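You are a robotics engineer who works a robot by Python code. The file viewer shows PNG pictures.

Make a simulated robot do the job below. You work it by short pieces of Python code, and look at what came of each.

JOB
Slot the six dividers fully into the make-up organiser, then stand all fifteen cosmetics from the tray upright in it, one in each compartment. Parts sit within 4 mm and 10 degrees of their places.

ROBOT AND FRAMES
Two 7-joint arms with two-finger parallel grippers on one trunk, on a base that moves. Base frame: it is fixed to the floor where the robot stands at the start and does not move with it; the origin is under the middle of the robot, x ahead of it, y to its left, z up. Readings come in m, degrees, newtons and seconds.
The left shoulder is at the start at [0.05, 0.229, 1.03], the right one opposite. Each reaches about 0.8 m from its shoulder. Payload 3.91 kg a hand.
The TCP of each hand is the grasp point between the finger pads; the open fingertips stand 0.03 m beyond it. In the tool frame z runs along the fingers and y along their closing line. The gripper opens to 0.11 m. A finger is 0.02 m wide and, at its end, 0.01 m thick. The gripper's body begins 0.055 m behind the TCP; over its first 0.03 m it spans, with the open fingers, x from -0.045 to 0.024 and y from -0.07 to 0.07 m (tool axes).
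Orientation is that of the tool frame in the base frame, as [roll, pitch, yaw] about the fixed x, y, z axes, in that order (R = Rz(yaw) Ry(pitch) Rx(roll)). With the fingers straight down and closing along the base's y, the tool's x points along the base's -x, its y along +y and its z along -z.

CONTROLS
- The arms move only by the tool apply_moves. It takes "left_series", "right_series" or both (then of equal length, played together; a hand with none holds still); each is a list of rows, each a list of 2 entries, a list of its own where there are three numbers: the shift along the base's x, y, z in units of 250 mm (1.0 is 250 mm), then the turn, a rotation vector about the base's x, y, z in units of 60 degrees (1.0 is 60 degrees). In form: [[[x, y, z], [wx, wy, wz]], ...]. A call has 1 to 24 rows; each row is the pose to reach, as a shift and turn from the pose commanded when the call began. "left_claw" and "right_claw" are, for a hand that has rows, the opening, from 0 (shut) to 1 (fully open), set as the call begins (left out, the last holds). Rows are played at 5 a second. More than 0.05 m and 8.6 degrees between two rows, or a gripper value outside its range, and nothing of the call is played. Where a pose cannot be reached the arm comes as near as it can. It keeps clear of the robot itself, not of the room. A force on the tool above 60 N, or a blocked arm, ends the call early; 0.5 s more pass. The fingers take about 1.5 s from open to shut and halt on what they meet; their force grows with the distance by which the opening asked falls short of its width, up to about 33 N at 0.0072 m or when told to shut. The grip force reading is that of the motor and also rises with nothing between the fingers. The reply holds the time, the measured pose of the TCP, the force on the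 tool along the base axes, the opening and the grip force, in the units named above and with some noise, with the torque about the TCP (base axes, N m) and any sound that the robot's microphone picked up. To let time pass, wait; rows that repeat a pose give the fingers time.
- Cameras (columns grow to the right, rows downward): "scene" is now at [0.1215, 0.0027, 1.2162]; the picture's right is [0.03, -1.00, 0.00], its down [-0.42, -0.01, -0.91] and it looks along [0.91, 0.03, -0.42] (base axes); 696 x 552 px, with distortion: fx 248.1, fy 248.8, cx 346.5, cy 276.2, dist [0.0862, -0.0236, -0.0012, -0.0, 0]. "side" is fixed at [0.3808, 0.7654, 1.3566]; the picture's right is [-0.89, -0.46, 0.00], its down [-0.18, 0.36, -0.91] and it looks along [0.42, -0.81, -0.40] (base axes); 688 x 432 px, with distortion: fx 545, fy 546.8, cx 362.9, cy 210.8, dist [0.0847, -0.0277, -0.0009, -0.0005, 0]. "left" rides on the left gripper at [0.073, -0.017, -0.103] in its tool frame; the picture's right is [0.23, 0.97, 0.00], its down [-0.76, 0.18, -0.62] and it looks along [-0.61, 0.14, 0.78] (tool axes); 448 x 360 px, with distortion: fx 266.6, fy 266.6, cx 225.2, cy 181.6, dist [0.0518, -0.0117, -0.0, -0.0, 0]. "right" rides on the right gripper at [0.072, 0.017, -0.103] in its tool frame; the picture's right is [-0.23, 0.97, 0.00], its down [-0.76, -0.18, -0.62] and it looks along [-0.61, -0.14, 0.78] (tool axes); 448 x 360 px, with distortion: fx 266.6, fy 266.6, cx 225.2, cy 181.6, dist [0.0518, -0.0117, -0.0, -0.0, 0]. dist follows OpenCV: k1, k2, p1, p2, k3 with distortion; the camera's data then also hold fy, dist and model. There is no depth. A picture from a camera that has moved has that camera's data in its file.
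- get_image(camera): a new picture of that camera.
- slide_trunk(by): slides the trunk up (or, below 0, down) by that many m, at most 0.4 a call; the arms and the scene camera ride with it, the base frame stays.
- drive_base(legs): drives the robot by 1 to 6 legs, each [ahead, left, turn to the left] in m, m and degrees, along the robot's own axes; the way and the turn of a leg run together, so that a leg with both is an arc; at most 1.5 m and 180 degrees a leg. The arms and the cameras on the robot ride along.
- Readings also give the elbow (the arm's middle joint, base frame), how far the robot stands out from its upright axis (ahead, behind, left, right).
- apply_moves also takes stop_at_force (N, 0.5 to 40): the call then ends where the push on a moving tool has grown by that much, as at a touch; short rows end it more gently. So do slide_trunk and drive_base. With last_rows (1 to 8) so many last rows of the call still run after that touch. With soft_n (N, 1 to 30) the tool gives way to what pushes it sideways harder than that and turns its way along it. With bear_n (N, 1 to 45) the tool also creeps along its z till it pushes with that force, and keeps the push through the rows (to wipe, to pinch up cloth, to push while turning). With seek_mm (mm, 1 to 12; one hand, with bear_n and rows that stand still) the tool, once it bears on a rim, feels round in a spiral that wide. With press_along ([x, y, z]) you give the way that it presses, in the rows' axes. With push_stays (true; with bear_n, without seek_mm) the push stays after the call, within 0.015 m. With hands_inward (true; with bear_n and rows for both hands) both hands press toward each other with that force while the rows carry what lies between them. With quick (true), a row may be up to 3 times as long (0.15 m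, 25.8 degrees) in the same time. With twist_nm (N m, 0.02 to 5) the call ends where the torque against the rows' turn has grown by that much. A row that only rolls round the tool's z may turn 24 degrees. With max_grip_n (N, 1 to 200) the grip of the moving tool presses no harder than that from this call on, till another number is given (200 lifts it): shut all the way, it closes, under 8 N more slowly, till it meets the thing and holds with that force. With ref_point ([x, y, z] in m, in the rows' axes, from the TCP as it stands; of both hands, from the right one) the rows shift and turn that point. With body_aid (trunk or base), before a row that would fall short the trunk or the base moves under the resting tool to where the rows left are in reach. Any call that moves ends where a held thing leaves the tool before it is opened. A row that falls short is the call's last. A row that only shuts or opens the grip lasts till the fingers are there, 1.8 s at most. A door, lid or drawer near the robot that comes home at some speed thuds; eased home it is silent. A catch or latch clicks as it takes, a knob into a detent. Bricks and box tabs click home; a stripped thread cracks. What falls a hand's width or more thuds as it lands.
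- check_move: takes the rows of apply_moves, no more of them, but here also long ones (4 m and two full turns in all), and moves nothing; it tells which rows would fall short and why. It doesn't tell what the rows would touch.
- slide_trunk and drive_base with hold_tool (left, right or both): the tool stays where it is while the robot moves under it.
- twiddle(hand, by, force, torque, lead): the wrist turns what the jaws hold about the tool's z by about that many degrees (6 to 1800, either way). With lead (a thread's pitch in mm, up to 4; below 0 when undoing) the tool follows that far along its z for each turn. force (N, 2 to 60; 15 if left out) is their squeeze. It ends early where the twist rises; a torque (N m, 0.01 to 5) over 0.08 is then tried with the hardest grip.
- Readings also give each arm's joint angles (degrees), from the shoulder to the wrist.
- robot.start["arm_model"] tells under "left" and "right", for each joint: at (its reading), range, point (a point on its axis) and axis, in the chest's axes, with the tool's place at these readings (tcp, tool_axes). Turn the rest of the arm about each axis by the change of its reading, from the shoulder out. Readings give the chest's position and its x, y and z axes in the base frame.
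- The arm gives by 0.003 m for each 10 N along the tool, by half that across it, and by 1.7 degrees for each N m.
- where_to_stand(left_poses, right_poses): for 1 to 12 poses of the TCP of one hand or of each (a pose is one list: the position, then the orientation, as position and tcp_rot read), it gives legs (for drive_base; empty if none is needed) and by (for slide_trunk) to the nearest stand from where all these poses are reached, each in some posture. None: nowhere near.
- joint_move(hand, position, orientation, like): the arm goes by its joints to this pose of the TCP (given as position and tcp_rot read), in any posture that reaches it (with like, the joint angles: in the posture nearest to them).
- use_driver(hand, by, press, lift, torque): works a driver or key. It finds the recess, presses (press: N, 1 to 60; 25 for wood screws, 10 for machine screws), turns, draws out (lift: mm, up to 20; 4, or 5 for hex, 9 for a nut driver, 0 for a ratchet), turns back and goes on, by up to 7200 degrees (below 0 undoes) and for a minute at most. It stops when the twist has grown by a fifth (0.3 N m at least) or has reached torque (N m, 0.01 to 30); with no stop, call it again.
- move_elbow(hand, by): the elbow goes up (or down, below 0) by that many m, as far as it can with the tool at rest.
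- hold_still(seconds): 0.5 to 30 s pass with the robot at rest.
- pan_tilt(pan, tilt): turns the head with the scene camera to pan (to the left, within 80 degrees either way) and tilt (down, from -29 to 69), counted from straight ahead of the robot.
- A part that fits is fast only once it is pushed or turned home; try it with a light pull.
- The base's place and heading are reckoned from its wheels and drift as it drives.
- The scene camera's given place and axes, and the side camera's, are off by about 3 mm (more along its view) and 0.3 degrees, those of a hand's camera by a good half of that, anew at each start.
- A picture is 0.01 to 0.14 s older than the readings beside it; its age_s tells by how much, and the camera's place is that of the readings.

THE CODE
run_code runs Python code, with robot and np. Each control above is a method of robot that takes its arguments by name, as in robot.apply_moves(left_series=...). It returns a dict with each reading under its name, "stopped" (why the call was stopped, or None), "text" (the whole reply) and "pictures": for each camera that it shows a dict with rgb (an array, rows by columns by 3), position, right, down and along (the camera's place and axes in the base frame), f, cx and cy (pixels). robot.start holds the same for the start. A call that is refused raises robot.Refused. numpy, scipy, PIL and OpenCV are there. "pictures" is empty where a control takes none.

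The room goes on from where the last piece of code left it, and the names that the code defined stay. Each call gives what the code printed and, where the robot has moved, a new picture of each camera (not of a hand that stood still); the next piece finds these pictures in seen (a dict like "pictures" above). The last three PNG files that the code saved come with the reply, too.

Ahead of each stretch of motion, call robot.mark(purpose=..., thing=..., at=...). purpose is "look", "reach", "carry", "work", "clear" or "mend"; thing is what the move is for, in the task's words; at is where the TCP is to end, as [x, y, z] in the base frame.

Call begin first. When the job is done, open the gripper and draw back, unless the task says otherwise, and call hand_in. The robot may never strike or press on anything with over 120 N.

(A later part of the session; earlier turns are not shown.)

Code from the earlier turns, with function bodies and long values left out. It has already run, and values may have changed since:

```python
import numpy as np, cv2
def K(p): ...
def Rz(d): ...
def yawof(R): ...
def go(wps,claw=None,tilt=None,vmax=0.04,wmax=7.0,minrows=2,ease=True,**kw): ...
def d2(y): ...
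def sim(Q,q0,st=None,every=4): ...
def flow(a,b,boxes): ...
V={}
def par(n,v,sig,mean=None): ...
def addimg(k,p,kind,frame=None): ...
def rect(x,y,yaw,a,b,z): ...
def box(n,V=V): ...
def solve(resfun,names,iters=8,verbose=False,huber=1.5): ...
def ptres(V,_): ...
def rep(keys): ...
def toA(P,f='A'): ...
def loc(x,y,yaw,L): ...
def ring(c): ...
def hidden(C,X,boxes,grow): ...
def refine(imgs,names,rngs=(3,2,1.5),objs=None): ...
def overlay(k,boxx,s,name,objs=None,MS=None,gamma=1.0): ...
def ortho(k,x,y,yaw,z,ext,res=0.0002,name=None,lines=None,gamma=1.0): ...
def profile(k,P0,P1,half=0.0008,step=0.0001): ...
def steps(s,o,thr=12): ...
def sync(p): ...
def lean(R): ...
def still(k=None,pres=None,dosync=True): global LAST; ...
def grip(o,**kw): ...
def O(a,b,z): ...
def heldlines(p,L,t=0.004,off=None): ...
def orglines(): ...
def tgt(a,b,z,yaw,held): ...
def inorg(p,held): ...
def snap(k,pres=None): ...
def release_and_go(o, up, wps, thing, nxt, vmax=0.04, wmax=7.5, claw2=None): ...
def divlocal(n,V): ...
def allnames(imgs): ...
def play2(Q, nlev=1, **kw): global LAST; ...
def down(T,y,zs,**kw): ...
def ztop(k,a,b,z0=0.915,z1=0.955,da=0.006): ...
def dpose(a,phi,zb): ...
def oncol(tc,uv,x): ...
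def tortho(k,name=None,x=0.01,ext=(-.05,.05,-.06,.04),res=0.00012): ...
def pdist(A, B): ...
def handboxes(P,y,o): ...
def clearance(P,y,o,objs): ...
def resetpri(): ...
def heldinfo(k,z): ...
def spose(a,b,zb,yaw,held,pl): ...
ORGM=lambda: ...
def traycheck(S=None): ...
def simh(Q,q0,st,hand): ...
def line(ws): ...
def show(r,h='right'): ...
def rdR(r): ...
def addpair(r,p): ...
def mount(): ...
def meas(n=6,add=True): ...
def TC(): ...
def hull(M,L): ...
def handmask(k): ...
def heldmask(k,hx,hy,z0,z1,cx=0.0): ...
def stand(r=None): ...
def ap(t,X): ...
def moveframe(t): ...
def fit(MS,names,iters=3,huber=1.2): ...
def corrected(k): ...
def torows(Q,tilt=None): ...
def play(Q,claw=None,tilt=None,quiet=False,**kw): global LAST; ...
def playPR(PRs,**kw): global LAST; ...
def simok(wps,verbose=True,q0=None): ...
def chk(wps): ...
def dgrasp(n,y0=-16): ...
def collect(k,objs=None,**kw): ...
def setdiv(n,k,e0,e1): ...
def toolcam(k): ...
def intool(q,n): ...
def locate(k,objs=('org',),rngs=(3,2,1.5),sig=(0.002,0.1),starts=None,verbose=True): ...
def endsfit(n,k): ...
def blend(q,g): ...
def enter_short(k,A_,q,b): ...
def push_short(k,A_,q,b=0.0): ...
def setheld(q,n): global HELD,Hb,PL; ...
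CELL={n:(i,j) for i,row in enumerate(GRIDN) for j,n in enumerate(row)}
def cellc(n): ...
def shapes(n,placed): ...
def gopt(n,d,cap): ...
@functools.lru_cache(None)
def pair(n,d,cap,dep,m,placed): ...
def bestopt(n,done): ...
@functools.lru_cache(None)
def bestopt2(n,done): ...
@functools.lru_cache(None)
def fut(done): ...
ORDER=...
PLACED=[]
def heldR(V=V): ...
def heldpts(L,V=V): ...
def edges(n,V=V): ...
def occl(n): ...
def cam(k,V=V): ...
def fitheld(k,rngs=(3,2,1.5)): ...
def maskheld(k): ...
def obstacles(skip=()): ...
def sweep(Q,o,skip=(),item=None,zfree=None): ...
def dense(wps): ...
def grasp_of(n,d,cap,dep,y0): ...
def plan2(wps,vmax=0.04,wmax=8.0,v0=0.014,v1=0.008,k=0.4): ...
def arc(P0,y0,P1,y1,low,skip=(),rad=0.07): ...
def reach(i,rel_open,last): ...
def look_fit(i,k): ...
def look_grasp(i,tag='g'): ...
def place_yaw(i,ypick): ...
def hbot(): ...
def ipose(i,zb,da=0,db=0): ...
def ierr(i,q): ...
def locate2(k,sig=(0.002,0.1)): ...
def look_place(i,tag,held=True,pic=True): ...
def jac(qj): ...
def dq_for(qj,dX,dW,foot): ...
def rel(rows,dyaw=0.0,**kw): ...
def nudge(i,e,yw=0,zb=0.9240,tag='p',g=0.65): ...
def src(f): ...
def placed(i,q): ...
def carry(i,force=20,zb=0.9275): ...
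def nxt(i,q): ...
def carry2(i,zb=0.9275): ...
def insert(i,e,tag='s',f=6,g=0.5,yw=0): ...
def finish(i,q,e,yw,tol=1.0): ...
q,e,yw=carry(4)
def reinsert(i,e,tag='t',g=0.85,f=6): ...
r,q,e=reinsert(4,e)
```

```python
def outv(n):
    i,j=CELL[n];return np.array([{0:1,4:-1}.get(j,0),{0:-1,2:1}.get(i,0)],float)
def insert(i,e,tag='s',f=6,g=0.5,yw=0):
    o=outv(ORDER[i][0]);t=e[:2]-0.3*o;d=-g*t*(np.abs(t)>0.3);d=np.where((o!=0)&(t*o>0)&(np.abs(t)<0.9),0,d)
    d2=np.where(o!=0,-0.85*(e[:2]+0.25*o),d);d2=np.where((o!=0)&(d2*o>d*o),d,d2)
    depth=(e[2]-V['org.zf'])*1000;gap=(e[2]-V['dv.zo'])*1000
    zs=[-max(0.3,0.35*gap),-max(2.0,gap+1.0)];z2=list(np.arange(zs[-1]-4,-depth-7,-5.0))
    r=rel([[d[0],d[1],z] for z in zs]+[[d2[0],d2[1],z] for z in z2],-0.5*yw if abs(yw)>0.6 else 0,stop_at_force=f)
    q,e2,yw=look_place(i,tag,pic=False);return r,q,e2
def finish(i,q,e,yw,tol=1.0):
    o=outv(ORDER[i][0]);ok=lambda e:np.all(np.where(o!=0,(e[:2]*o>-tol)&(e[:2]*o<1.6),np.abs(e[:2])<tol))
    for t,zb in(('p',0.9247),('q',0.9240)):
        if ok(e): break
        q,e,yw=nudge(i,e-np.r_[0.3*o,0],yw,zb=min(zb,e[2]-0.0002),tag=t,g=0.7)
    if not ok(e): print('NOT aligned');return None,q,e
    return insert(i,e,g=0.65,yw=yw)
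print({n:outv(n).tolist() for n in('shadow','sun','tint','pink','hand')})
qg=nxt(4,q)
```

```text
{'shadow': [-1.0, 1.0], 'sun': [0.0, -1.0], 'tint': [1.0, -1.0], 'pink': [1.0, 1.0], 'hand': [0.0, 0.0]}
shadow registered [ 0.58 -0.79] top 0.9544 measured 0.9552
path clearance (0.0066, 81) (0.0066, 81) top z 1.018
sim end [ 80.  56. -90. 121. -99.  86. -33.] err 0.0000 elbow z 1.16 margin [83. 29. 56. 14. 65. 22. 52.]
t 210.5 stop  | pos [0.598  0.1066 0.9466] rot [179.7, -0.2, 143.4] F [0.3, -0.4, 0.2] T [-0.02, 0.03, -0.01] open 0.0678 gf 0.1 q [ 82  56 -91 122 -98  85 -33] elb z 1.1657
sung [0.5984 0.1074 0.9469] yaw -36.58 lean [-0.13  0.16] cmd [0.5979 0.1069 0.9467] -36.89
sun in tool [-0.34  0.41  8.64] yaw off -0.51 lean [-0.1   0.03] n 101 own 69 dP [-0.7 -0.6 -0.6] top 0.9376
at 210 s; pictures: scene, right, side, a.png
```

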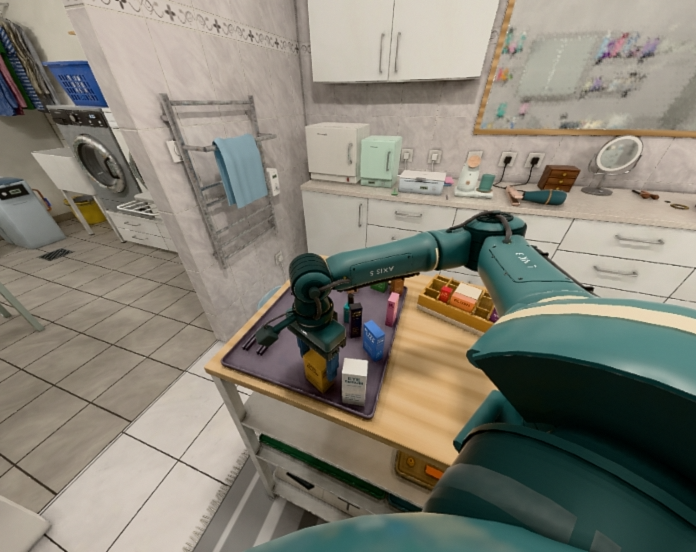

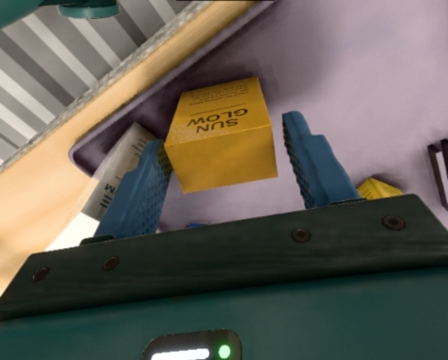

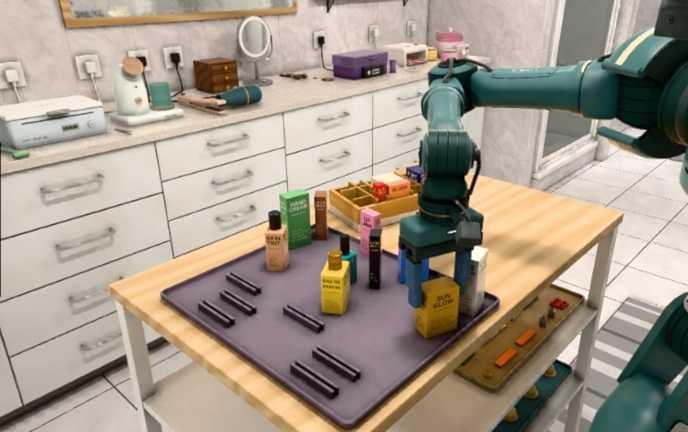

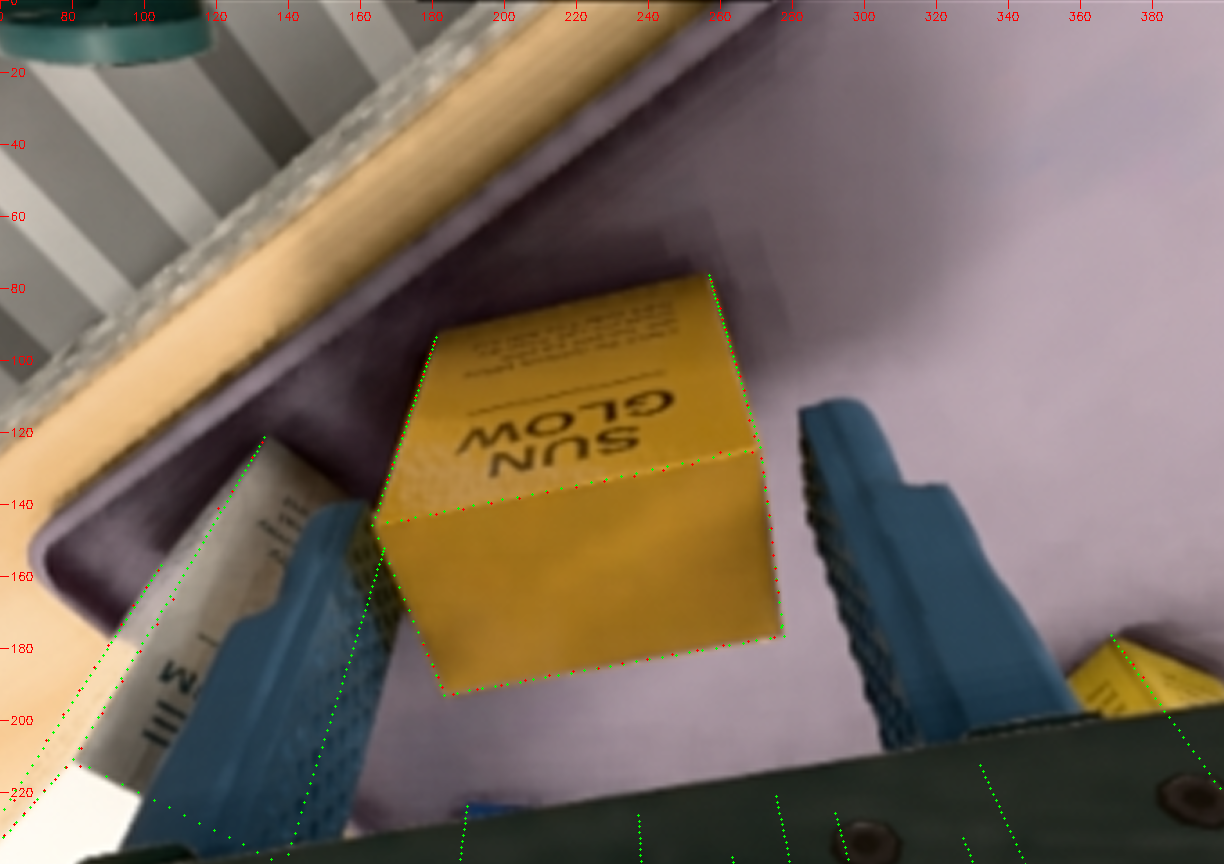

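```python
FF=np.array([0.0003,0.0])+0.0003*outv('sun')
q,e,yw=carry(5)
```

```text
t 211.5 stop  | pos [0.598  0.1064 0.9464] rot [179.7, -0.2, 143.4] F [-0.3, -0.3, 0.0] T [0.0, -0.02, 0.02] open 0.0528 gf 19.0 q [ 81  56 -91 122 -98  85 -33] elb z 1.1657
carry clearance (0.0059, 104) top z 1.064 turn 4
sim end [  89.   94.  -87.   70.  -90.   91. -128.] err 0.0001 elbow z 1.17 margin [76. 50. 58. 22. 69. 13. 44.]
t 216.0 stop  | pos [ 0.8806 -0.2826  1.0088] rot [179.9, 0.0, 146.8] F [-0.5, -0.4, 0.1] T [0.0, -0.01, -0.03] open 0.0523 gf 17.7 q [  78   95  -78   69  -89   90 -128] elb z 1.1946
held n 52 score 47 xyz [-0.37  0.48  8.71] pitch,yaw [0.09 0.02] prior [-0.34  0.37  8.64] -0.03 edges [ 0 13  0 10  4  0  0 10  0  0  1 14]
  suno n 307 (org 227) score 272 dP [-0.3  0.3  0.6] dR [-0.08  0.02 -0.1 ]
  foot off a -0.33 b -1.21  z 0.9272  yaw -0.60  top leans a 0.03 b -0.02 deg
at 216 s; pictures: scene, right, side, a.png, b.png
```

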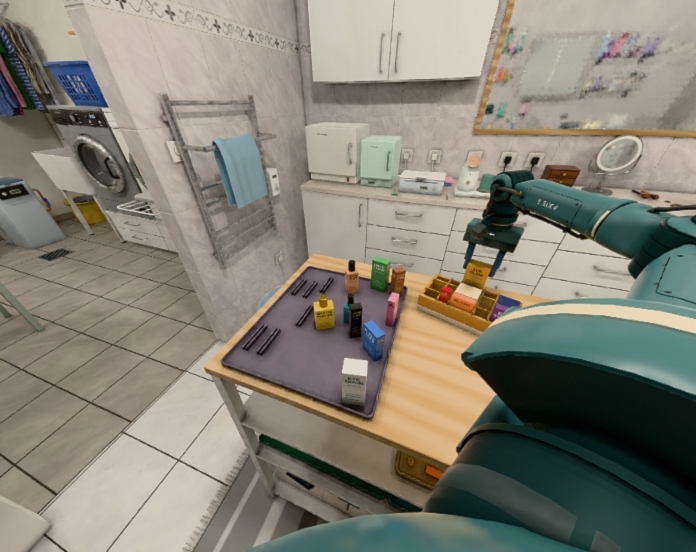

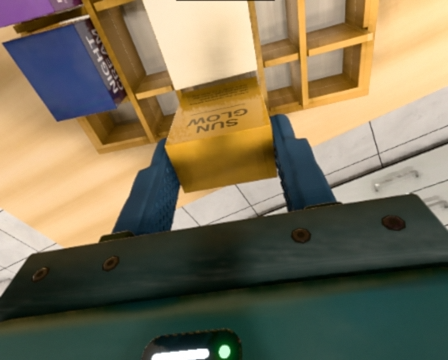

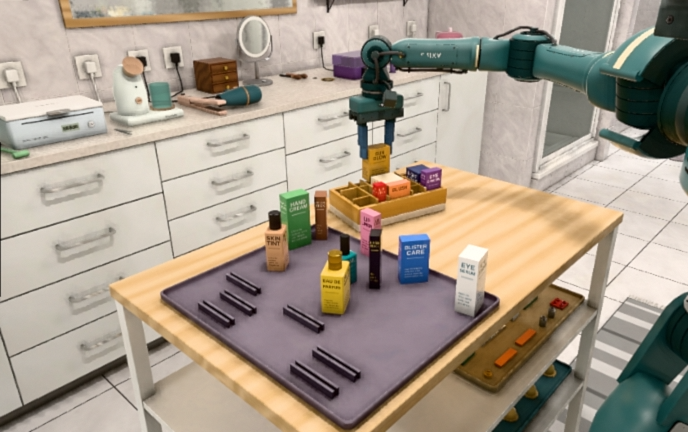

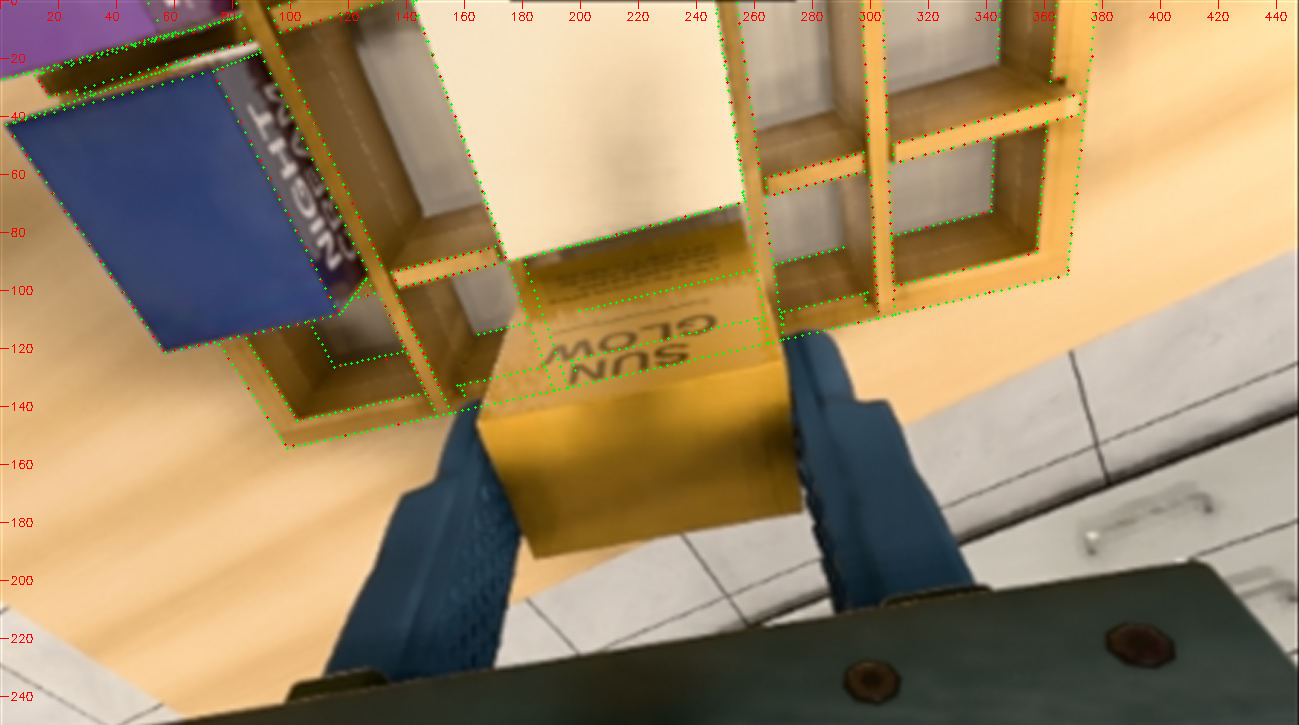

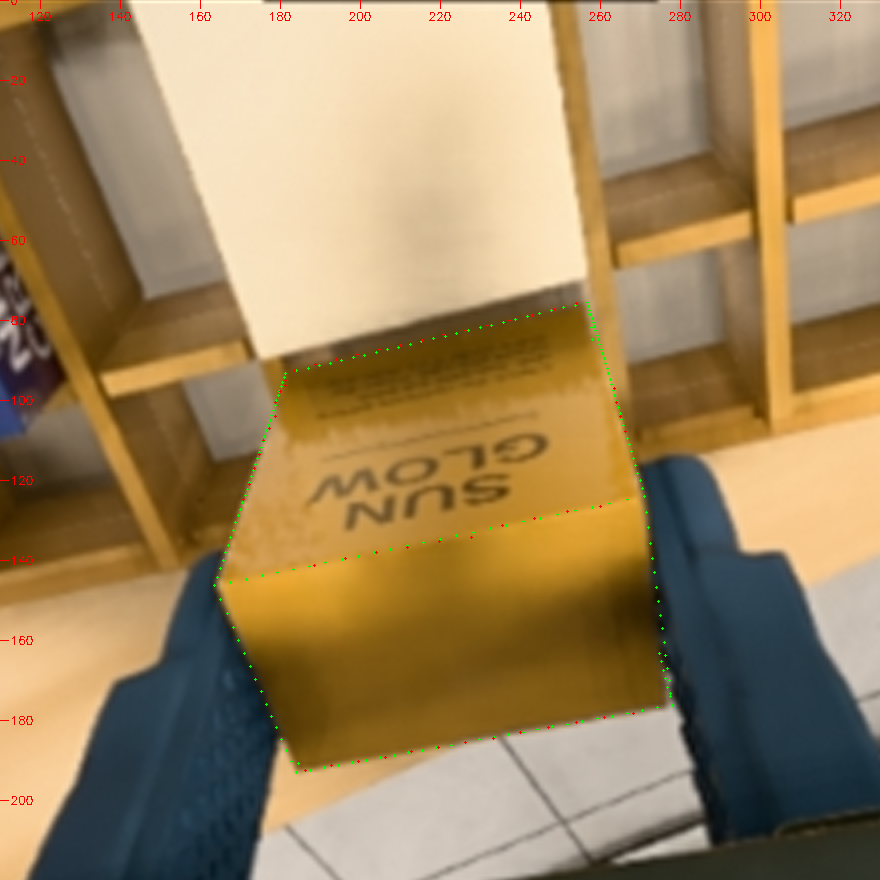

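```python
r,q,e=finish(5,q,e,yw-0.01)
```

```text
t 219.1 stop stopped in row 12 (right hand): the force on the tool change | pos [ 0.8792 -0.2806  0.9602] rot [179.8, 0.2, 147.1] F [0.2, -0.5, 0.9] T [0.02, -0.04, 0.0] open 0.0523 gf 18.0 q [  73   94  -83   69  -85   81 -128] elb z 1.1941
held n 28 score 24 xyz [-0.31  0.41  8.69] pitch,yaw [-0.07  0.04] prior [-0.34  0.37  8.64] -0.03 edges [ 0 13  0 10  4  0  0  1  0  0  0  0]
  suns n 326 (org 262) score 272 dP [-1.1 -0.2  0.2] dR [-0.03  0.09 -0.18]
  foot off a 1.23 b 0.40  z 0.8791  yaw -0.20  top leans a -0.00 b 0.16 deg
at 219 s; pictures: scene, right, side
```

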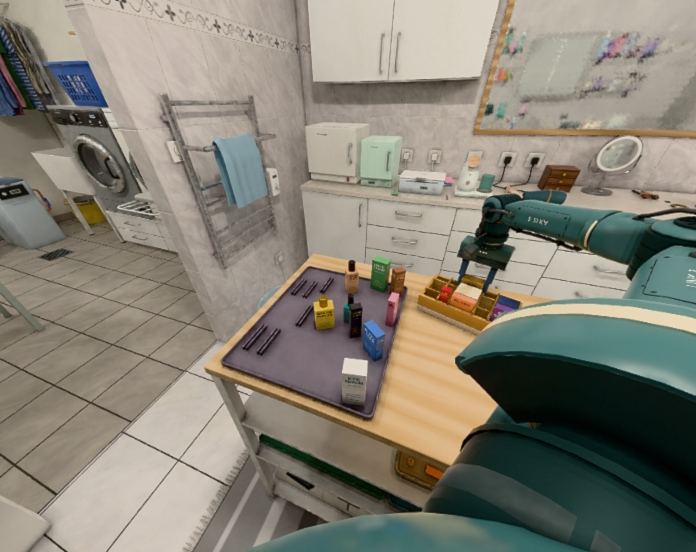

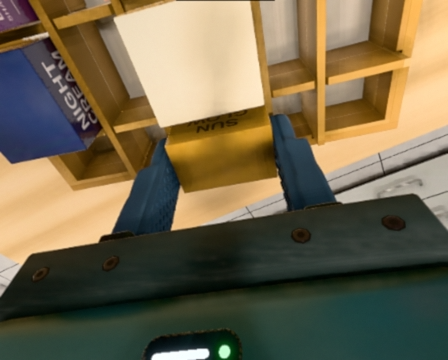

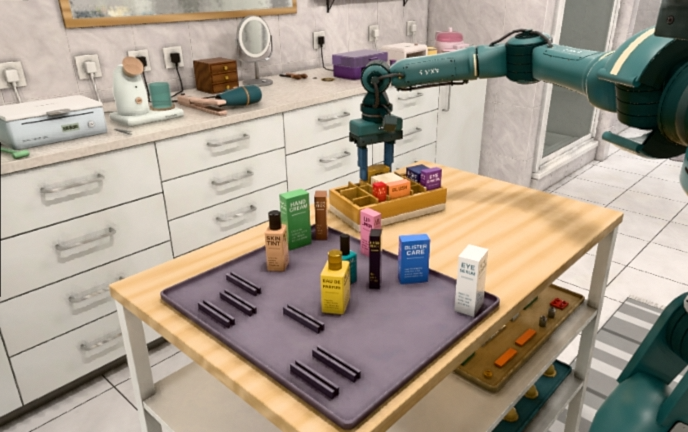

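```python
qg=nxt(5,q)
```

```text
sun registered [1.  0.6] top 0.9501 measured 0.9512
path clearance (0.0081, 44) (0.0066, 46) top z 1.028
sim end [ 75.  70. -75.  66. -95.  89.  14.] err 0.0000 elbow z 1.16 margin [89. 53. 67. 64. 68. 18. 45.]
t 224.7 stop  | pos [ 0.906  -0.0801  0.9662] rot [179.8, 0.1, 26.9] F [0.0, -0.1, -0.7] T [0.0, 0.02, 0.0] open 0.0462 gf 0.1 q [ 72  70 -71  66 -96  89  13] elb z 1.1607
browng [ 0.9049 -0.0794  0.9646] yaw -153.14 lean [-0.17 -0.08] cmd [ 0.9045 -0.0794  0.9665] -153.58
brown in tool [-2.04  0.31  7.9 ] yaw off -1.03 lean [ 0.09 -0.11] n 171 own 51 dP [1.3 0.8 0.7] top 0.9574
at 225 s; pictures: scene, right, side, a.png
```

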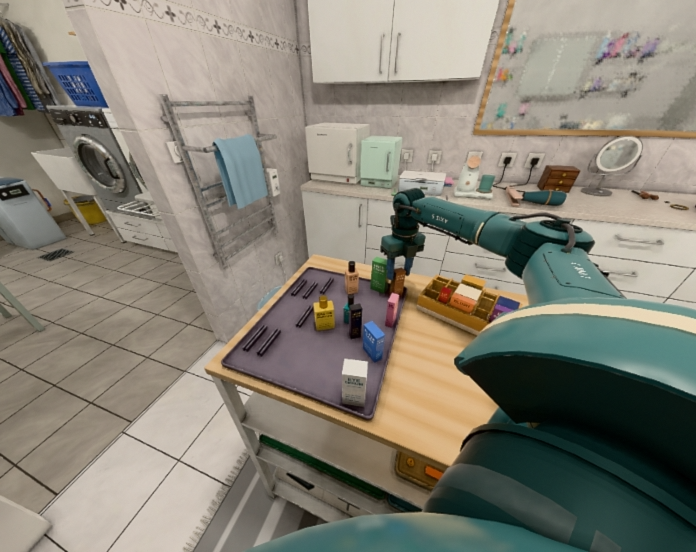

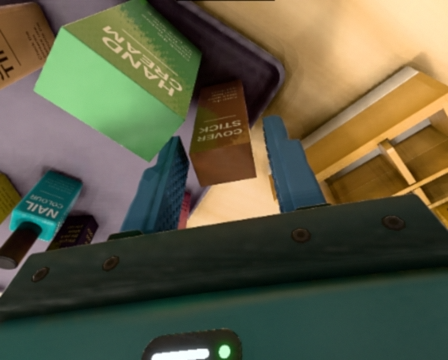

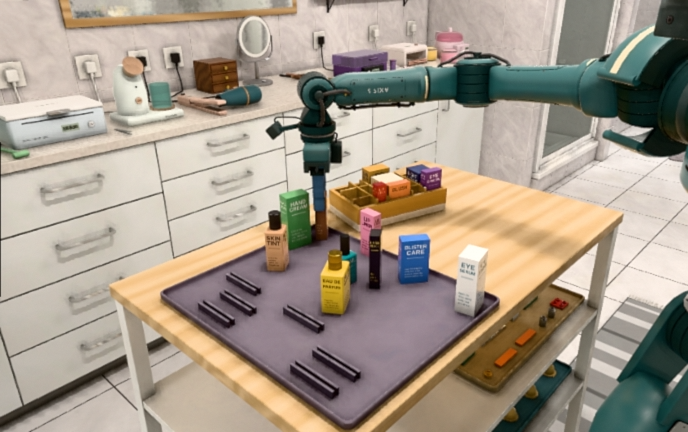

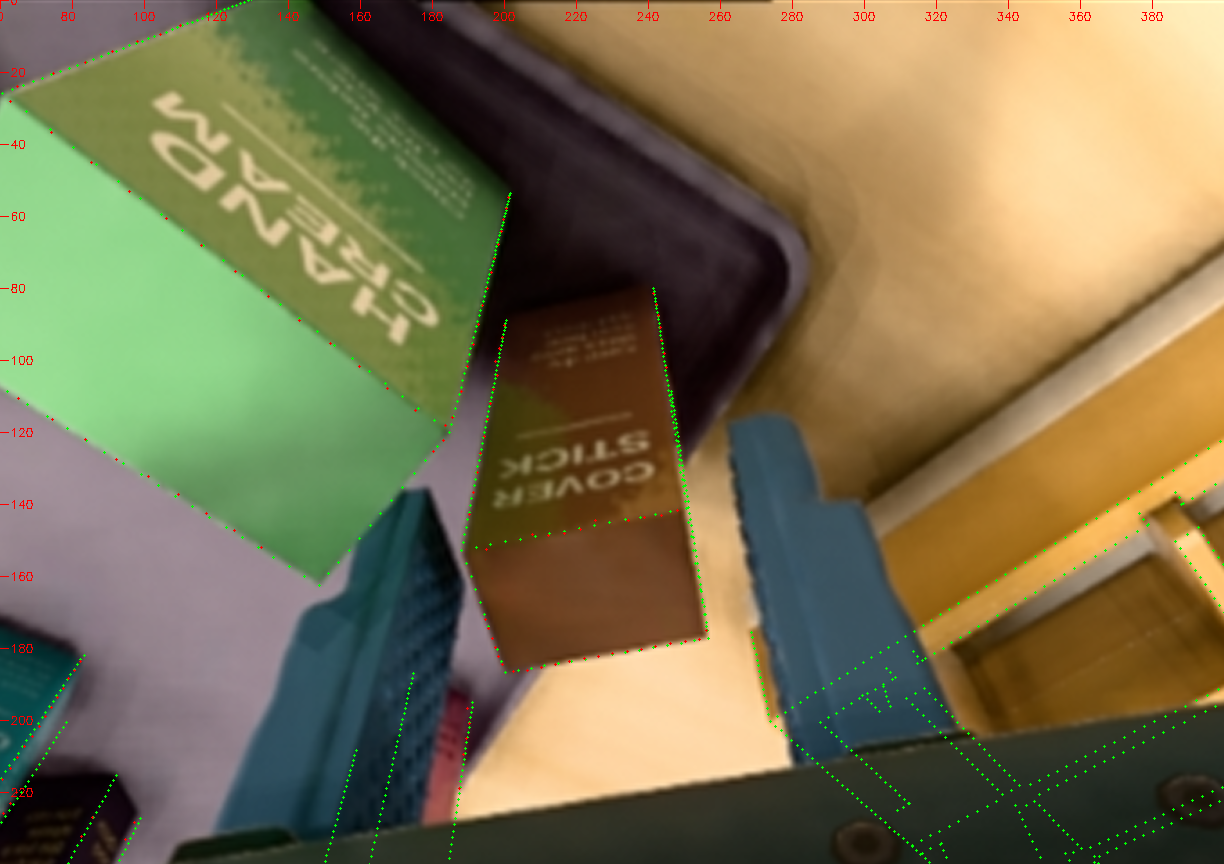

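```python
FF=np.array([0.0003,0.0])+0.0003*outv('brown')
q,e,yw=carry(6)
```

```text
t 225.7 stop  | pos [ 0.9059 -0.08    0.9663] rot [179.9, 0.0, 26.5] F [0.0, 0.1, 0.8] T [-0.01, 0.02, 0.02] open 0.0307 gf 18.7 q [ 72  70 -71  66 -96  89  13] elb z 1.1653
carry clearance (0.0068, 0) top z 1.093 turn 30
sim end [ 79.  87. -73.  64. -93.  95. -36.] err 0.0001 elbow z 1.17 margin [ 83.  60.  74.  60.  64.   8. 136.]
t 228.7 stop  | pos [ 0.9036 -0.2441  1.0279] rot [179.8, -0.2, 56.9] F [-0.2, -1.1, -0.1] T [0.01, -0.01, -0.01] open 0.0306 gf 18.7 q [ 76  88 -70  64 -93  95 -36] elb z 1.192
held n 38 score 32 xyz [-2.11  0.34  7.87] pitch,yaw [ 0.45 -0.  ] prior [-2.04  0.37  7.9 ] 0.11 edges [ 0 11  0  8  0  0  0  6  0  0  0 13]
  browno n 260 (org 192) score 225 dP [0.4 0.3 0.2] dR [-0.02  0.04 -0.02]
  foot off a 0.14 b 0.71  z 0.9279  yaw -0.32  top leans a -0.47 b 0.03 deg
at 229 s; pictures: scene, right, side, a.png, b.png
```

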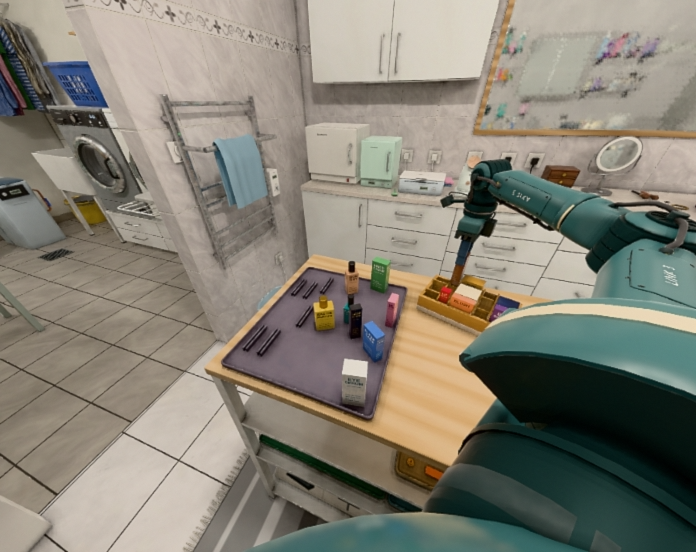

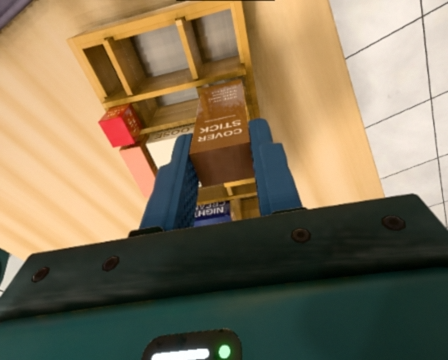

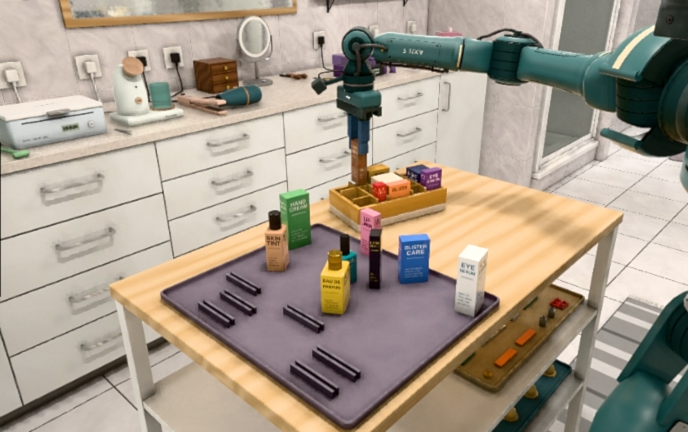

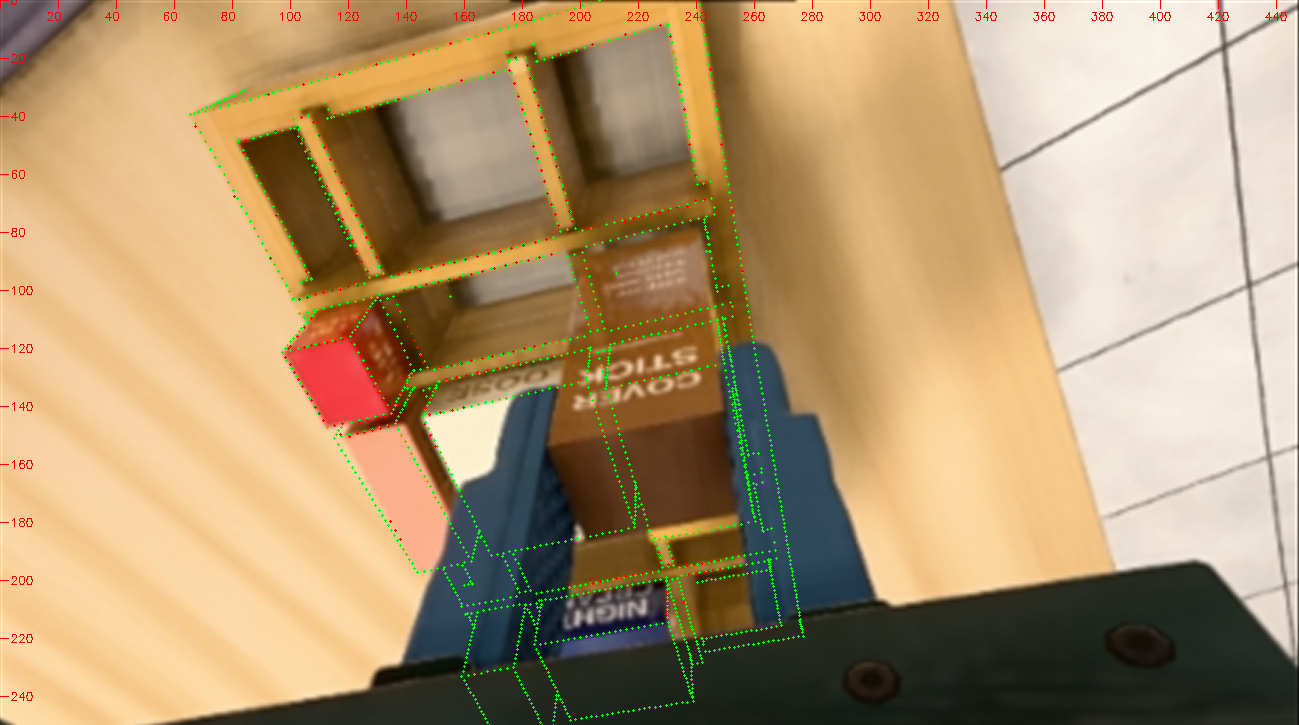

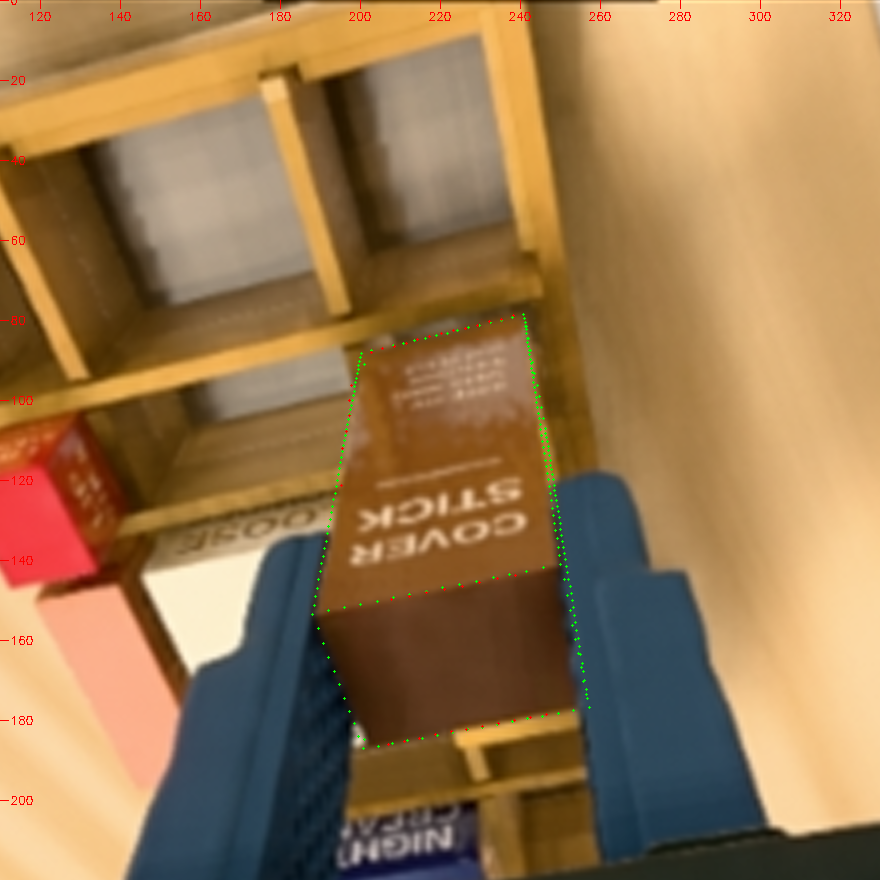

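```python
r,q,e=finish(6,q,e,yw)
def offs():
    for n in PLACED:
        c=cellc(n);d=Rz(V['org.yaw']).T@(np.array([V[n+'.x'],V[n+'.y'],0])-O(c[0],c[1],0));print(n,np.round(d[:2]*1000,2),'yaw %.2f'%(V[n+'.yaw']-V['org.yaw']),end=' | ')
offs()
```

```text
t 231.8 stop stopped in row 12 (right hand): the force on the tool change | pos [ 0.9041 -0.2422  0.9799] rot [179.8, -0.2, 56.9] F [-0.1, 0.2, -0.3] T [0.01, 0.04, 0.02] open 0.0306 gf 19.0 q [ 70  87 -74  64 -89  86 -36] elb z 1.1896
held n 29 score 23 xyz [-2.12  0.36  7.89] pitch,yaw [0.33 0.  ] prior [-2.04  0.37  7.9 ] 0.11 edges [ 0 11  0  8  0  0  0  3  0  0  0  7]
  browns n 242 (org 153) score 208 dP [ 1.8  0.5 -0.1] dR [-0.04  0.06 -0.1 ]
  foot off a 0.64 b -0.36  z 0.8795  yaw -0.29  top leans a -0.33 b -0.02 deg
powder [-0.55  1.16] yaw 0.69 | blush [-0.52  1.2 ] yaw 1.51 | night [-0.75 -0.86] yaw -0.02 | red [-0.16 -0.24] yaw 0.56 | shadow [ 0.6  -0.64] yaw -0.92 | sun [1.   0.93] yaw -0.05 |
at 232 s; pictures: scene, right, side
```

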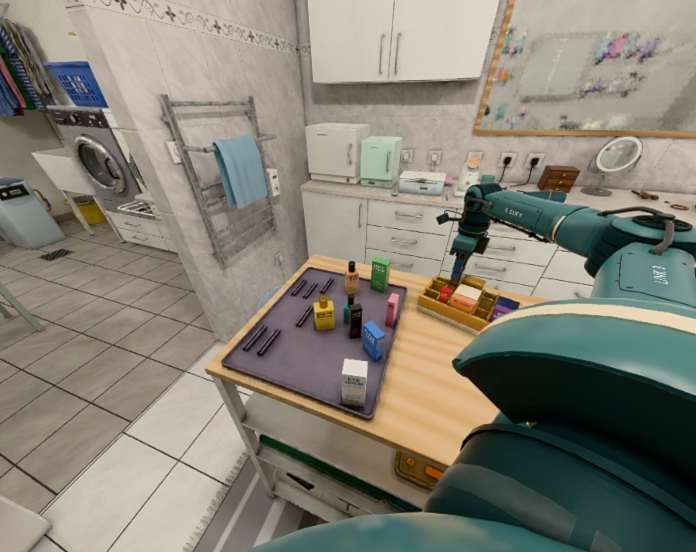

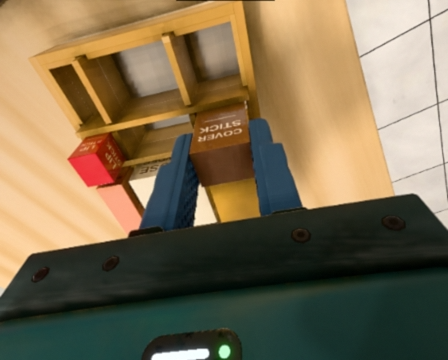

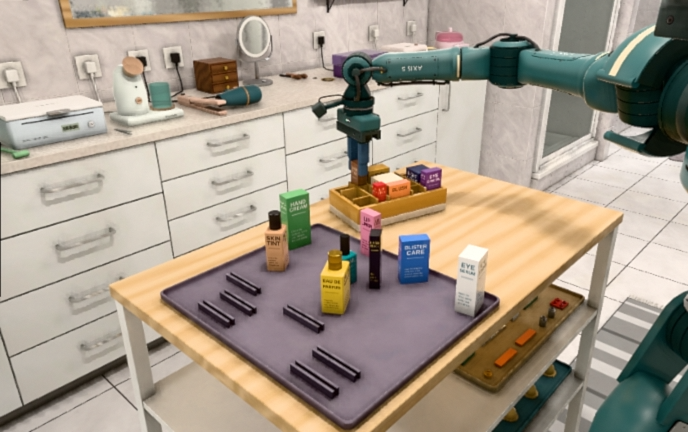

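```python
qg=nxt(6,q)
```

```text
brown registered [ 0.11 -0.4 ] top 0.9699 measured 0.9714
path clearance (0.0066, 62) (0.0066, 62) top z 1.028
sim end [ 69.  79. -75. 121. -96.  87.  50.] err 0.0000 elbow z 1.17 margin [ 95.  54.  72.  22.  68.  20. 122.]
t 236.2 stop  | pos [ 0.6776 -0.0078  0.9616] rot [179.6, -0.1, 36.1] F [-0.8, 0.7, 0.8] T [0.02, 0.03, 0.05] open 0.0367 gf 0.0 q [ 65  80 -72 122 -97  87  50] elb z 1.1707
blisterg [ 0.6764 -0.0075  0.962 ] yaw -143.96 lean [-0.37  0.01] cmd [ 0.679  -0.0055  0.9622] -144.11
blister in tool [ 2.45 -0.   15.89] yaw off -0.50 lean [-0.3  -0.13] n 127 own 71 dP [ 0.9  0.4 -0.2] top 0.9459
at 236 s; pictures: scene, right, side, a.png
```

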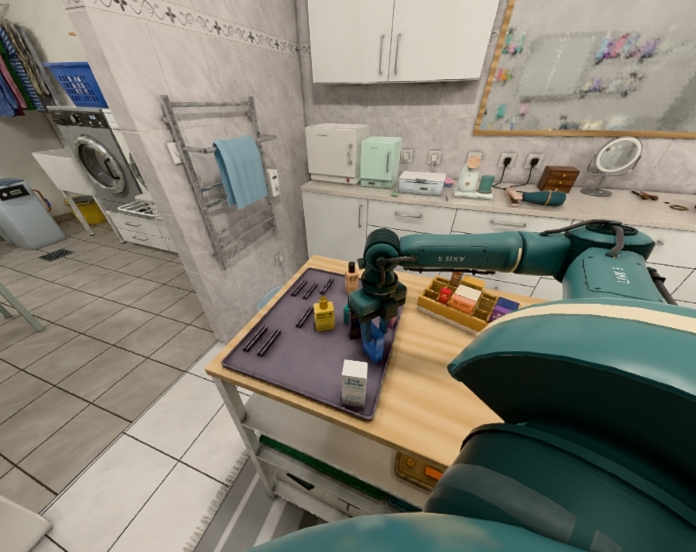

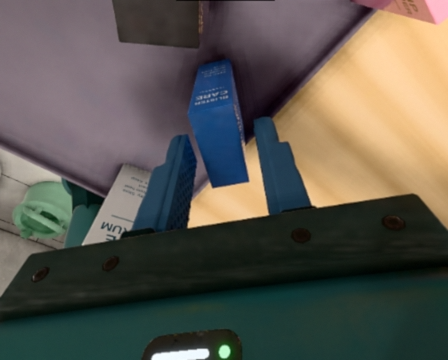

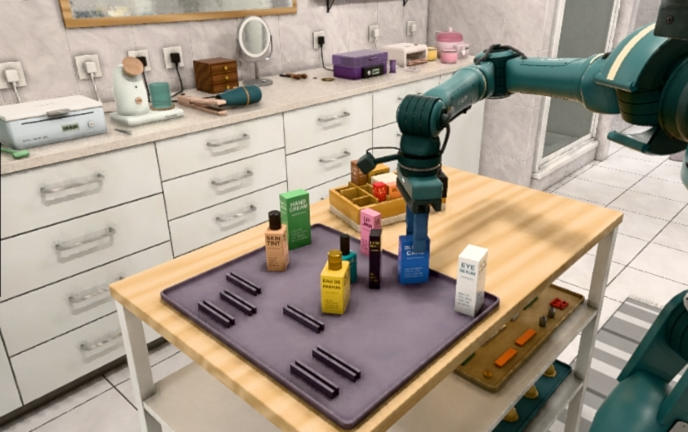

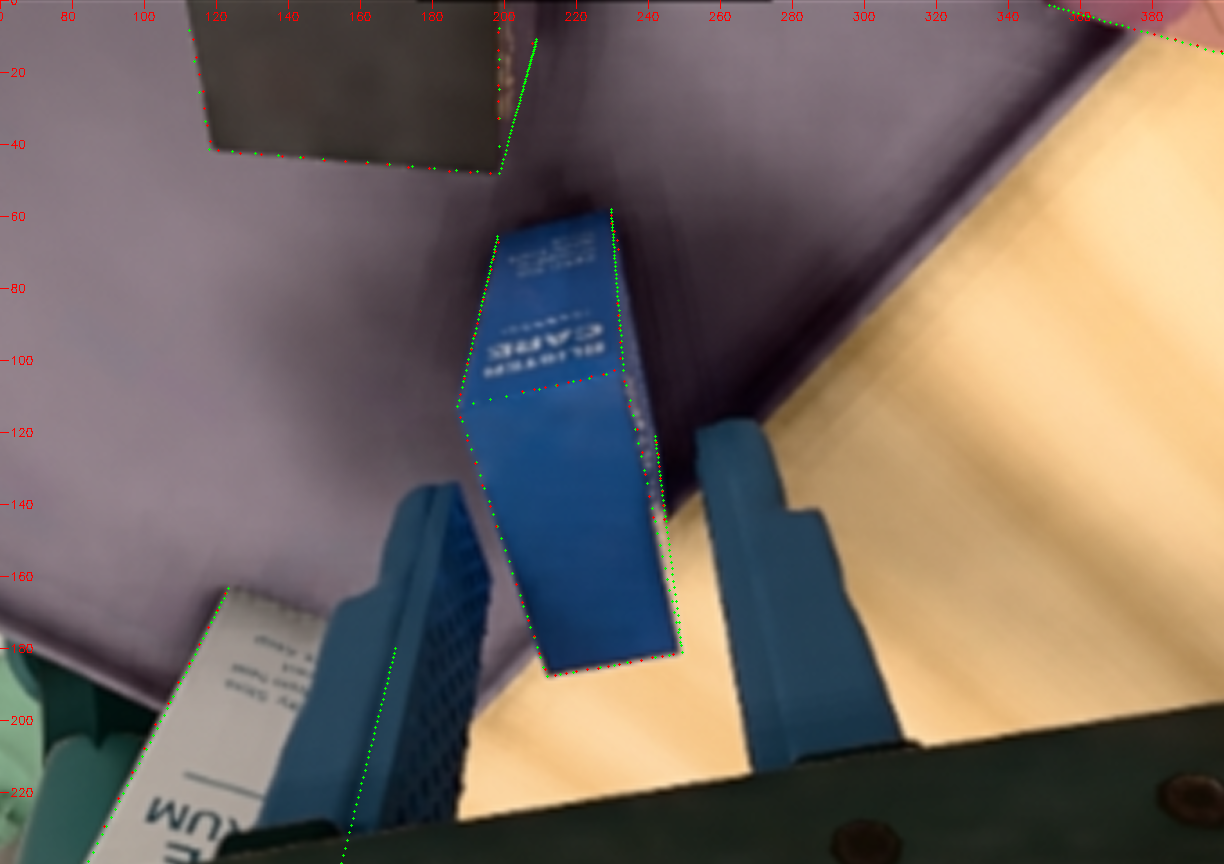

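```python
FF=np.array([0.0002,0.0])
q,e,yw=carry(7)
```

```text
t 237.2 stop  | pos [ 0.6776 -0.0079  0.9614] rot [179.6, -0.1, 36.1] F [0.7, -0.3, 0.5] T [0.02, 0.01, -0.01] open 0.0218 gf 18.8 q [ 65  80 -72 122 -97  87  50] elb z 1.1707
carry clearance (0.0032, 71) top z 1.092 turn -69
sim end [ 71.  93. -69.  80. -89.  92.  64.] err 0.0000 elbow z 1.18 margin [ 91.  54.  77.  22.  70.   9. 108.]
t 241.1 stop  | pos [ 0.8627 -0.2191  1.0251] rot [-179.9, -0.2, -32.8] F [-0.3, 0.0, -0.6] T [0.01, -0.02, -0.02] open 0.0218 gf 18.2 q [ 66  94 -64  80 -89  92  64] elb z 1.2009
held n 43 score 31 xyz [ 2.16  0.32 16.17] pitch,yaw [-0.02  0.  ] prior [ 2.45  0.37 15.89] 0.13 edges [ 2  8  2 14  5  0  0  7  5  0  0  0]
  blistero n 347 (org 143) score 306 dP [ 0.2 -0.1  0.3] dR [ 0.06  0.02 -0.19]
  foot off a 0.76 b -1.45  z 0.9272  yaw -0.06  top leans a -0.24 b 0.13 deg
at 241 s; pictures: scene, right, side, a.png, b.png
```

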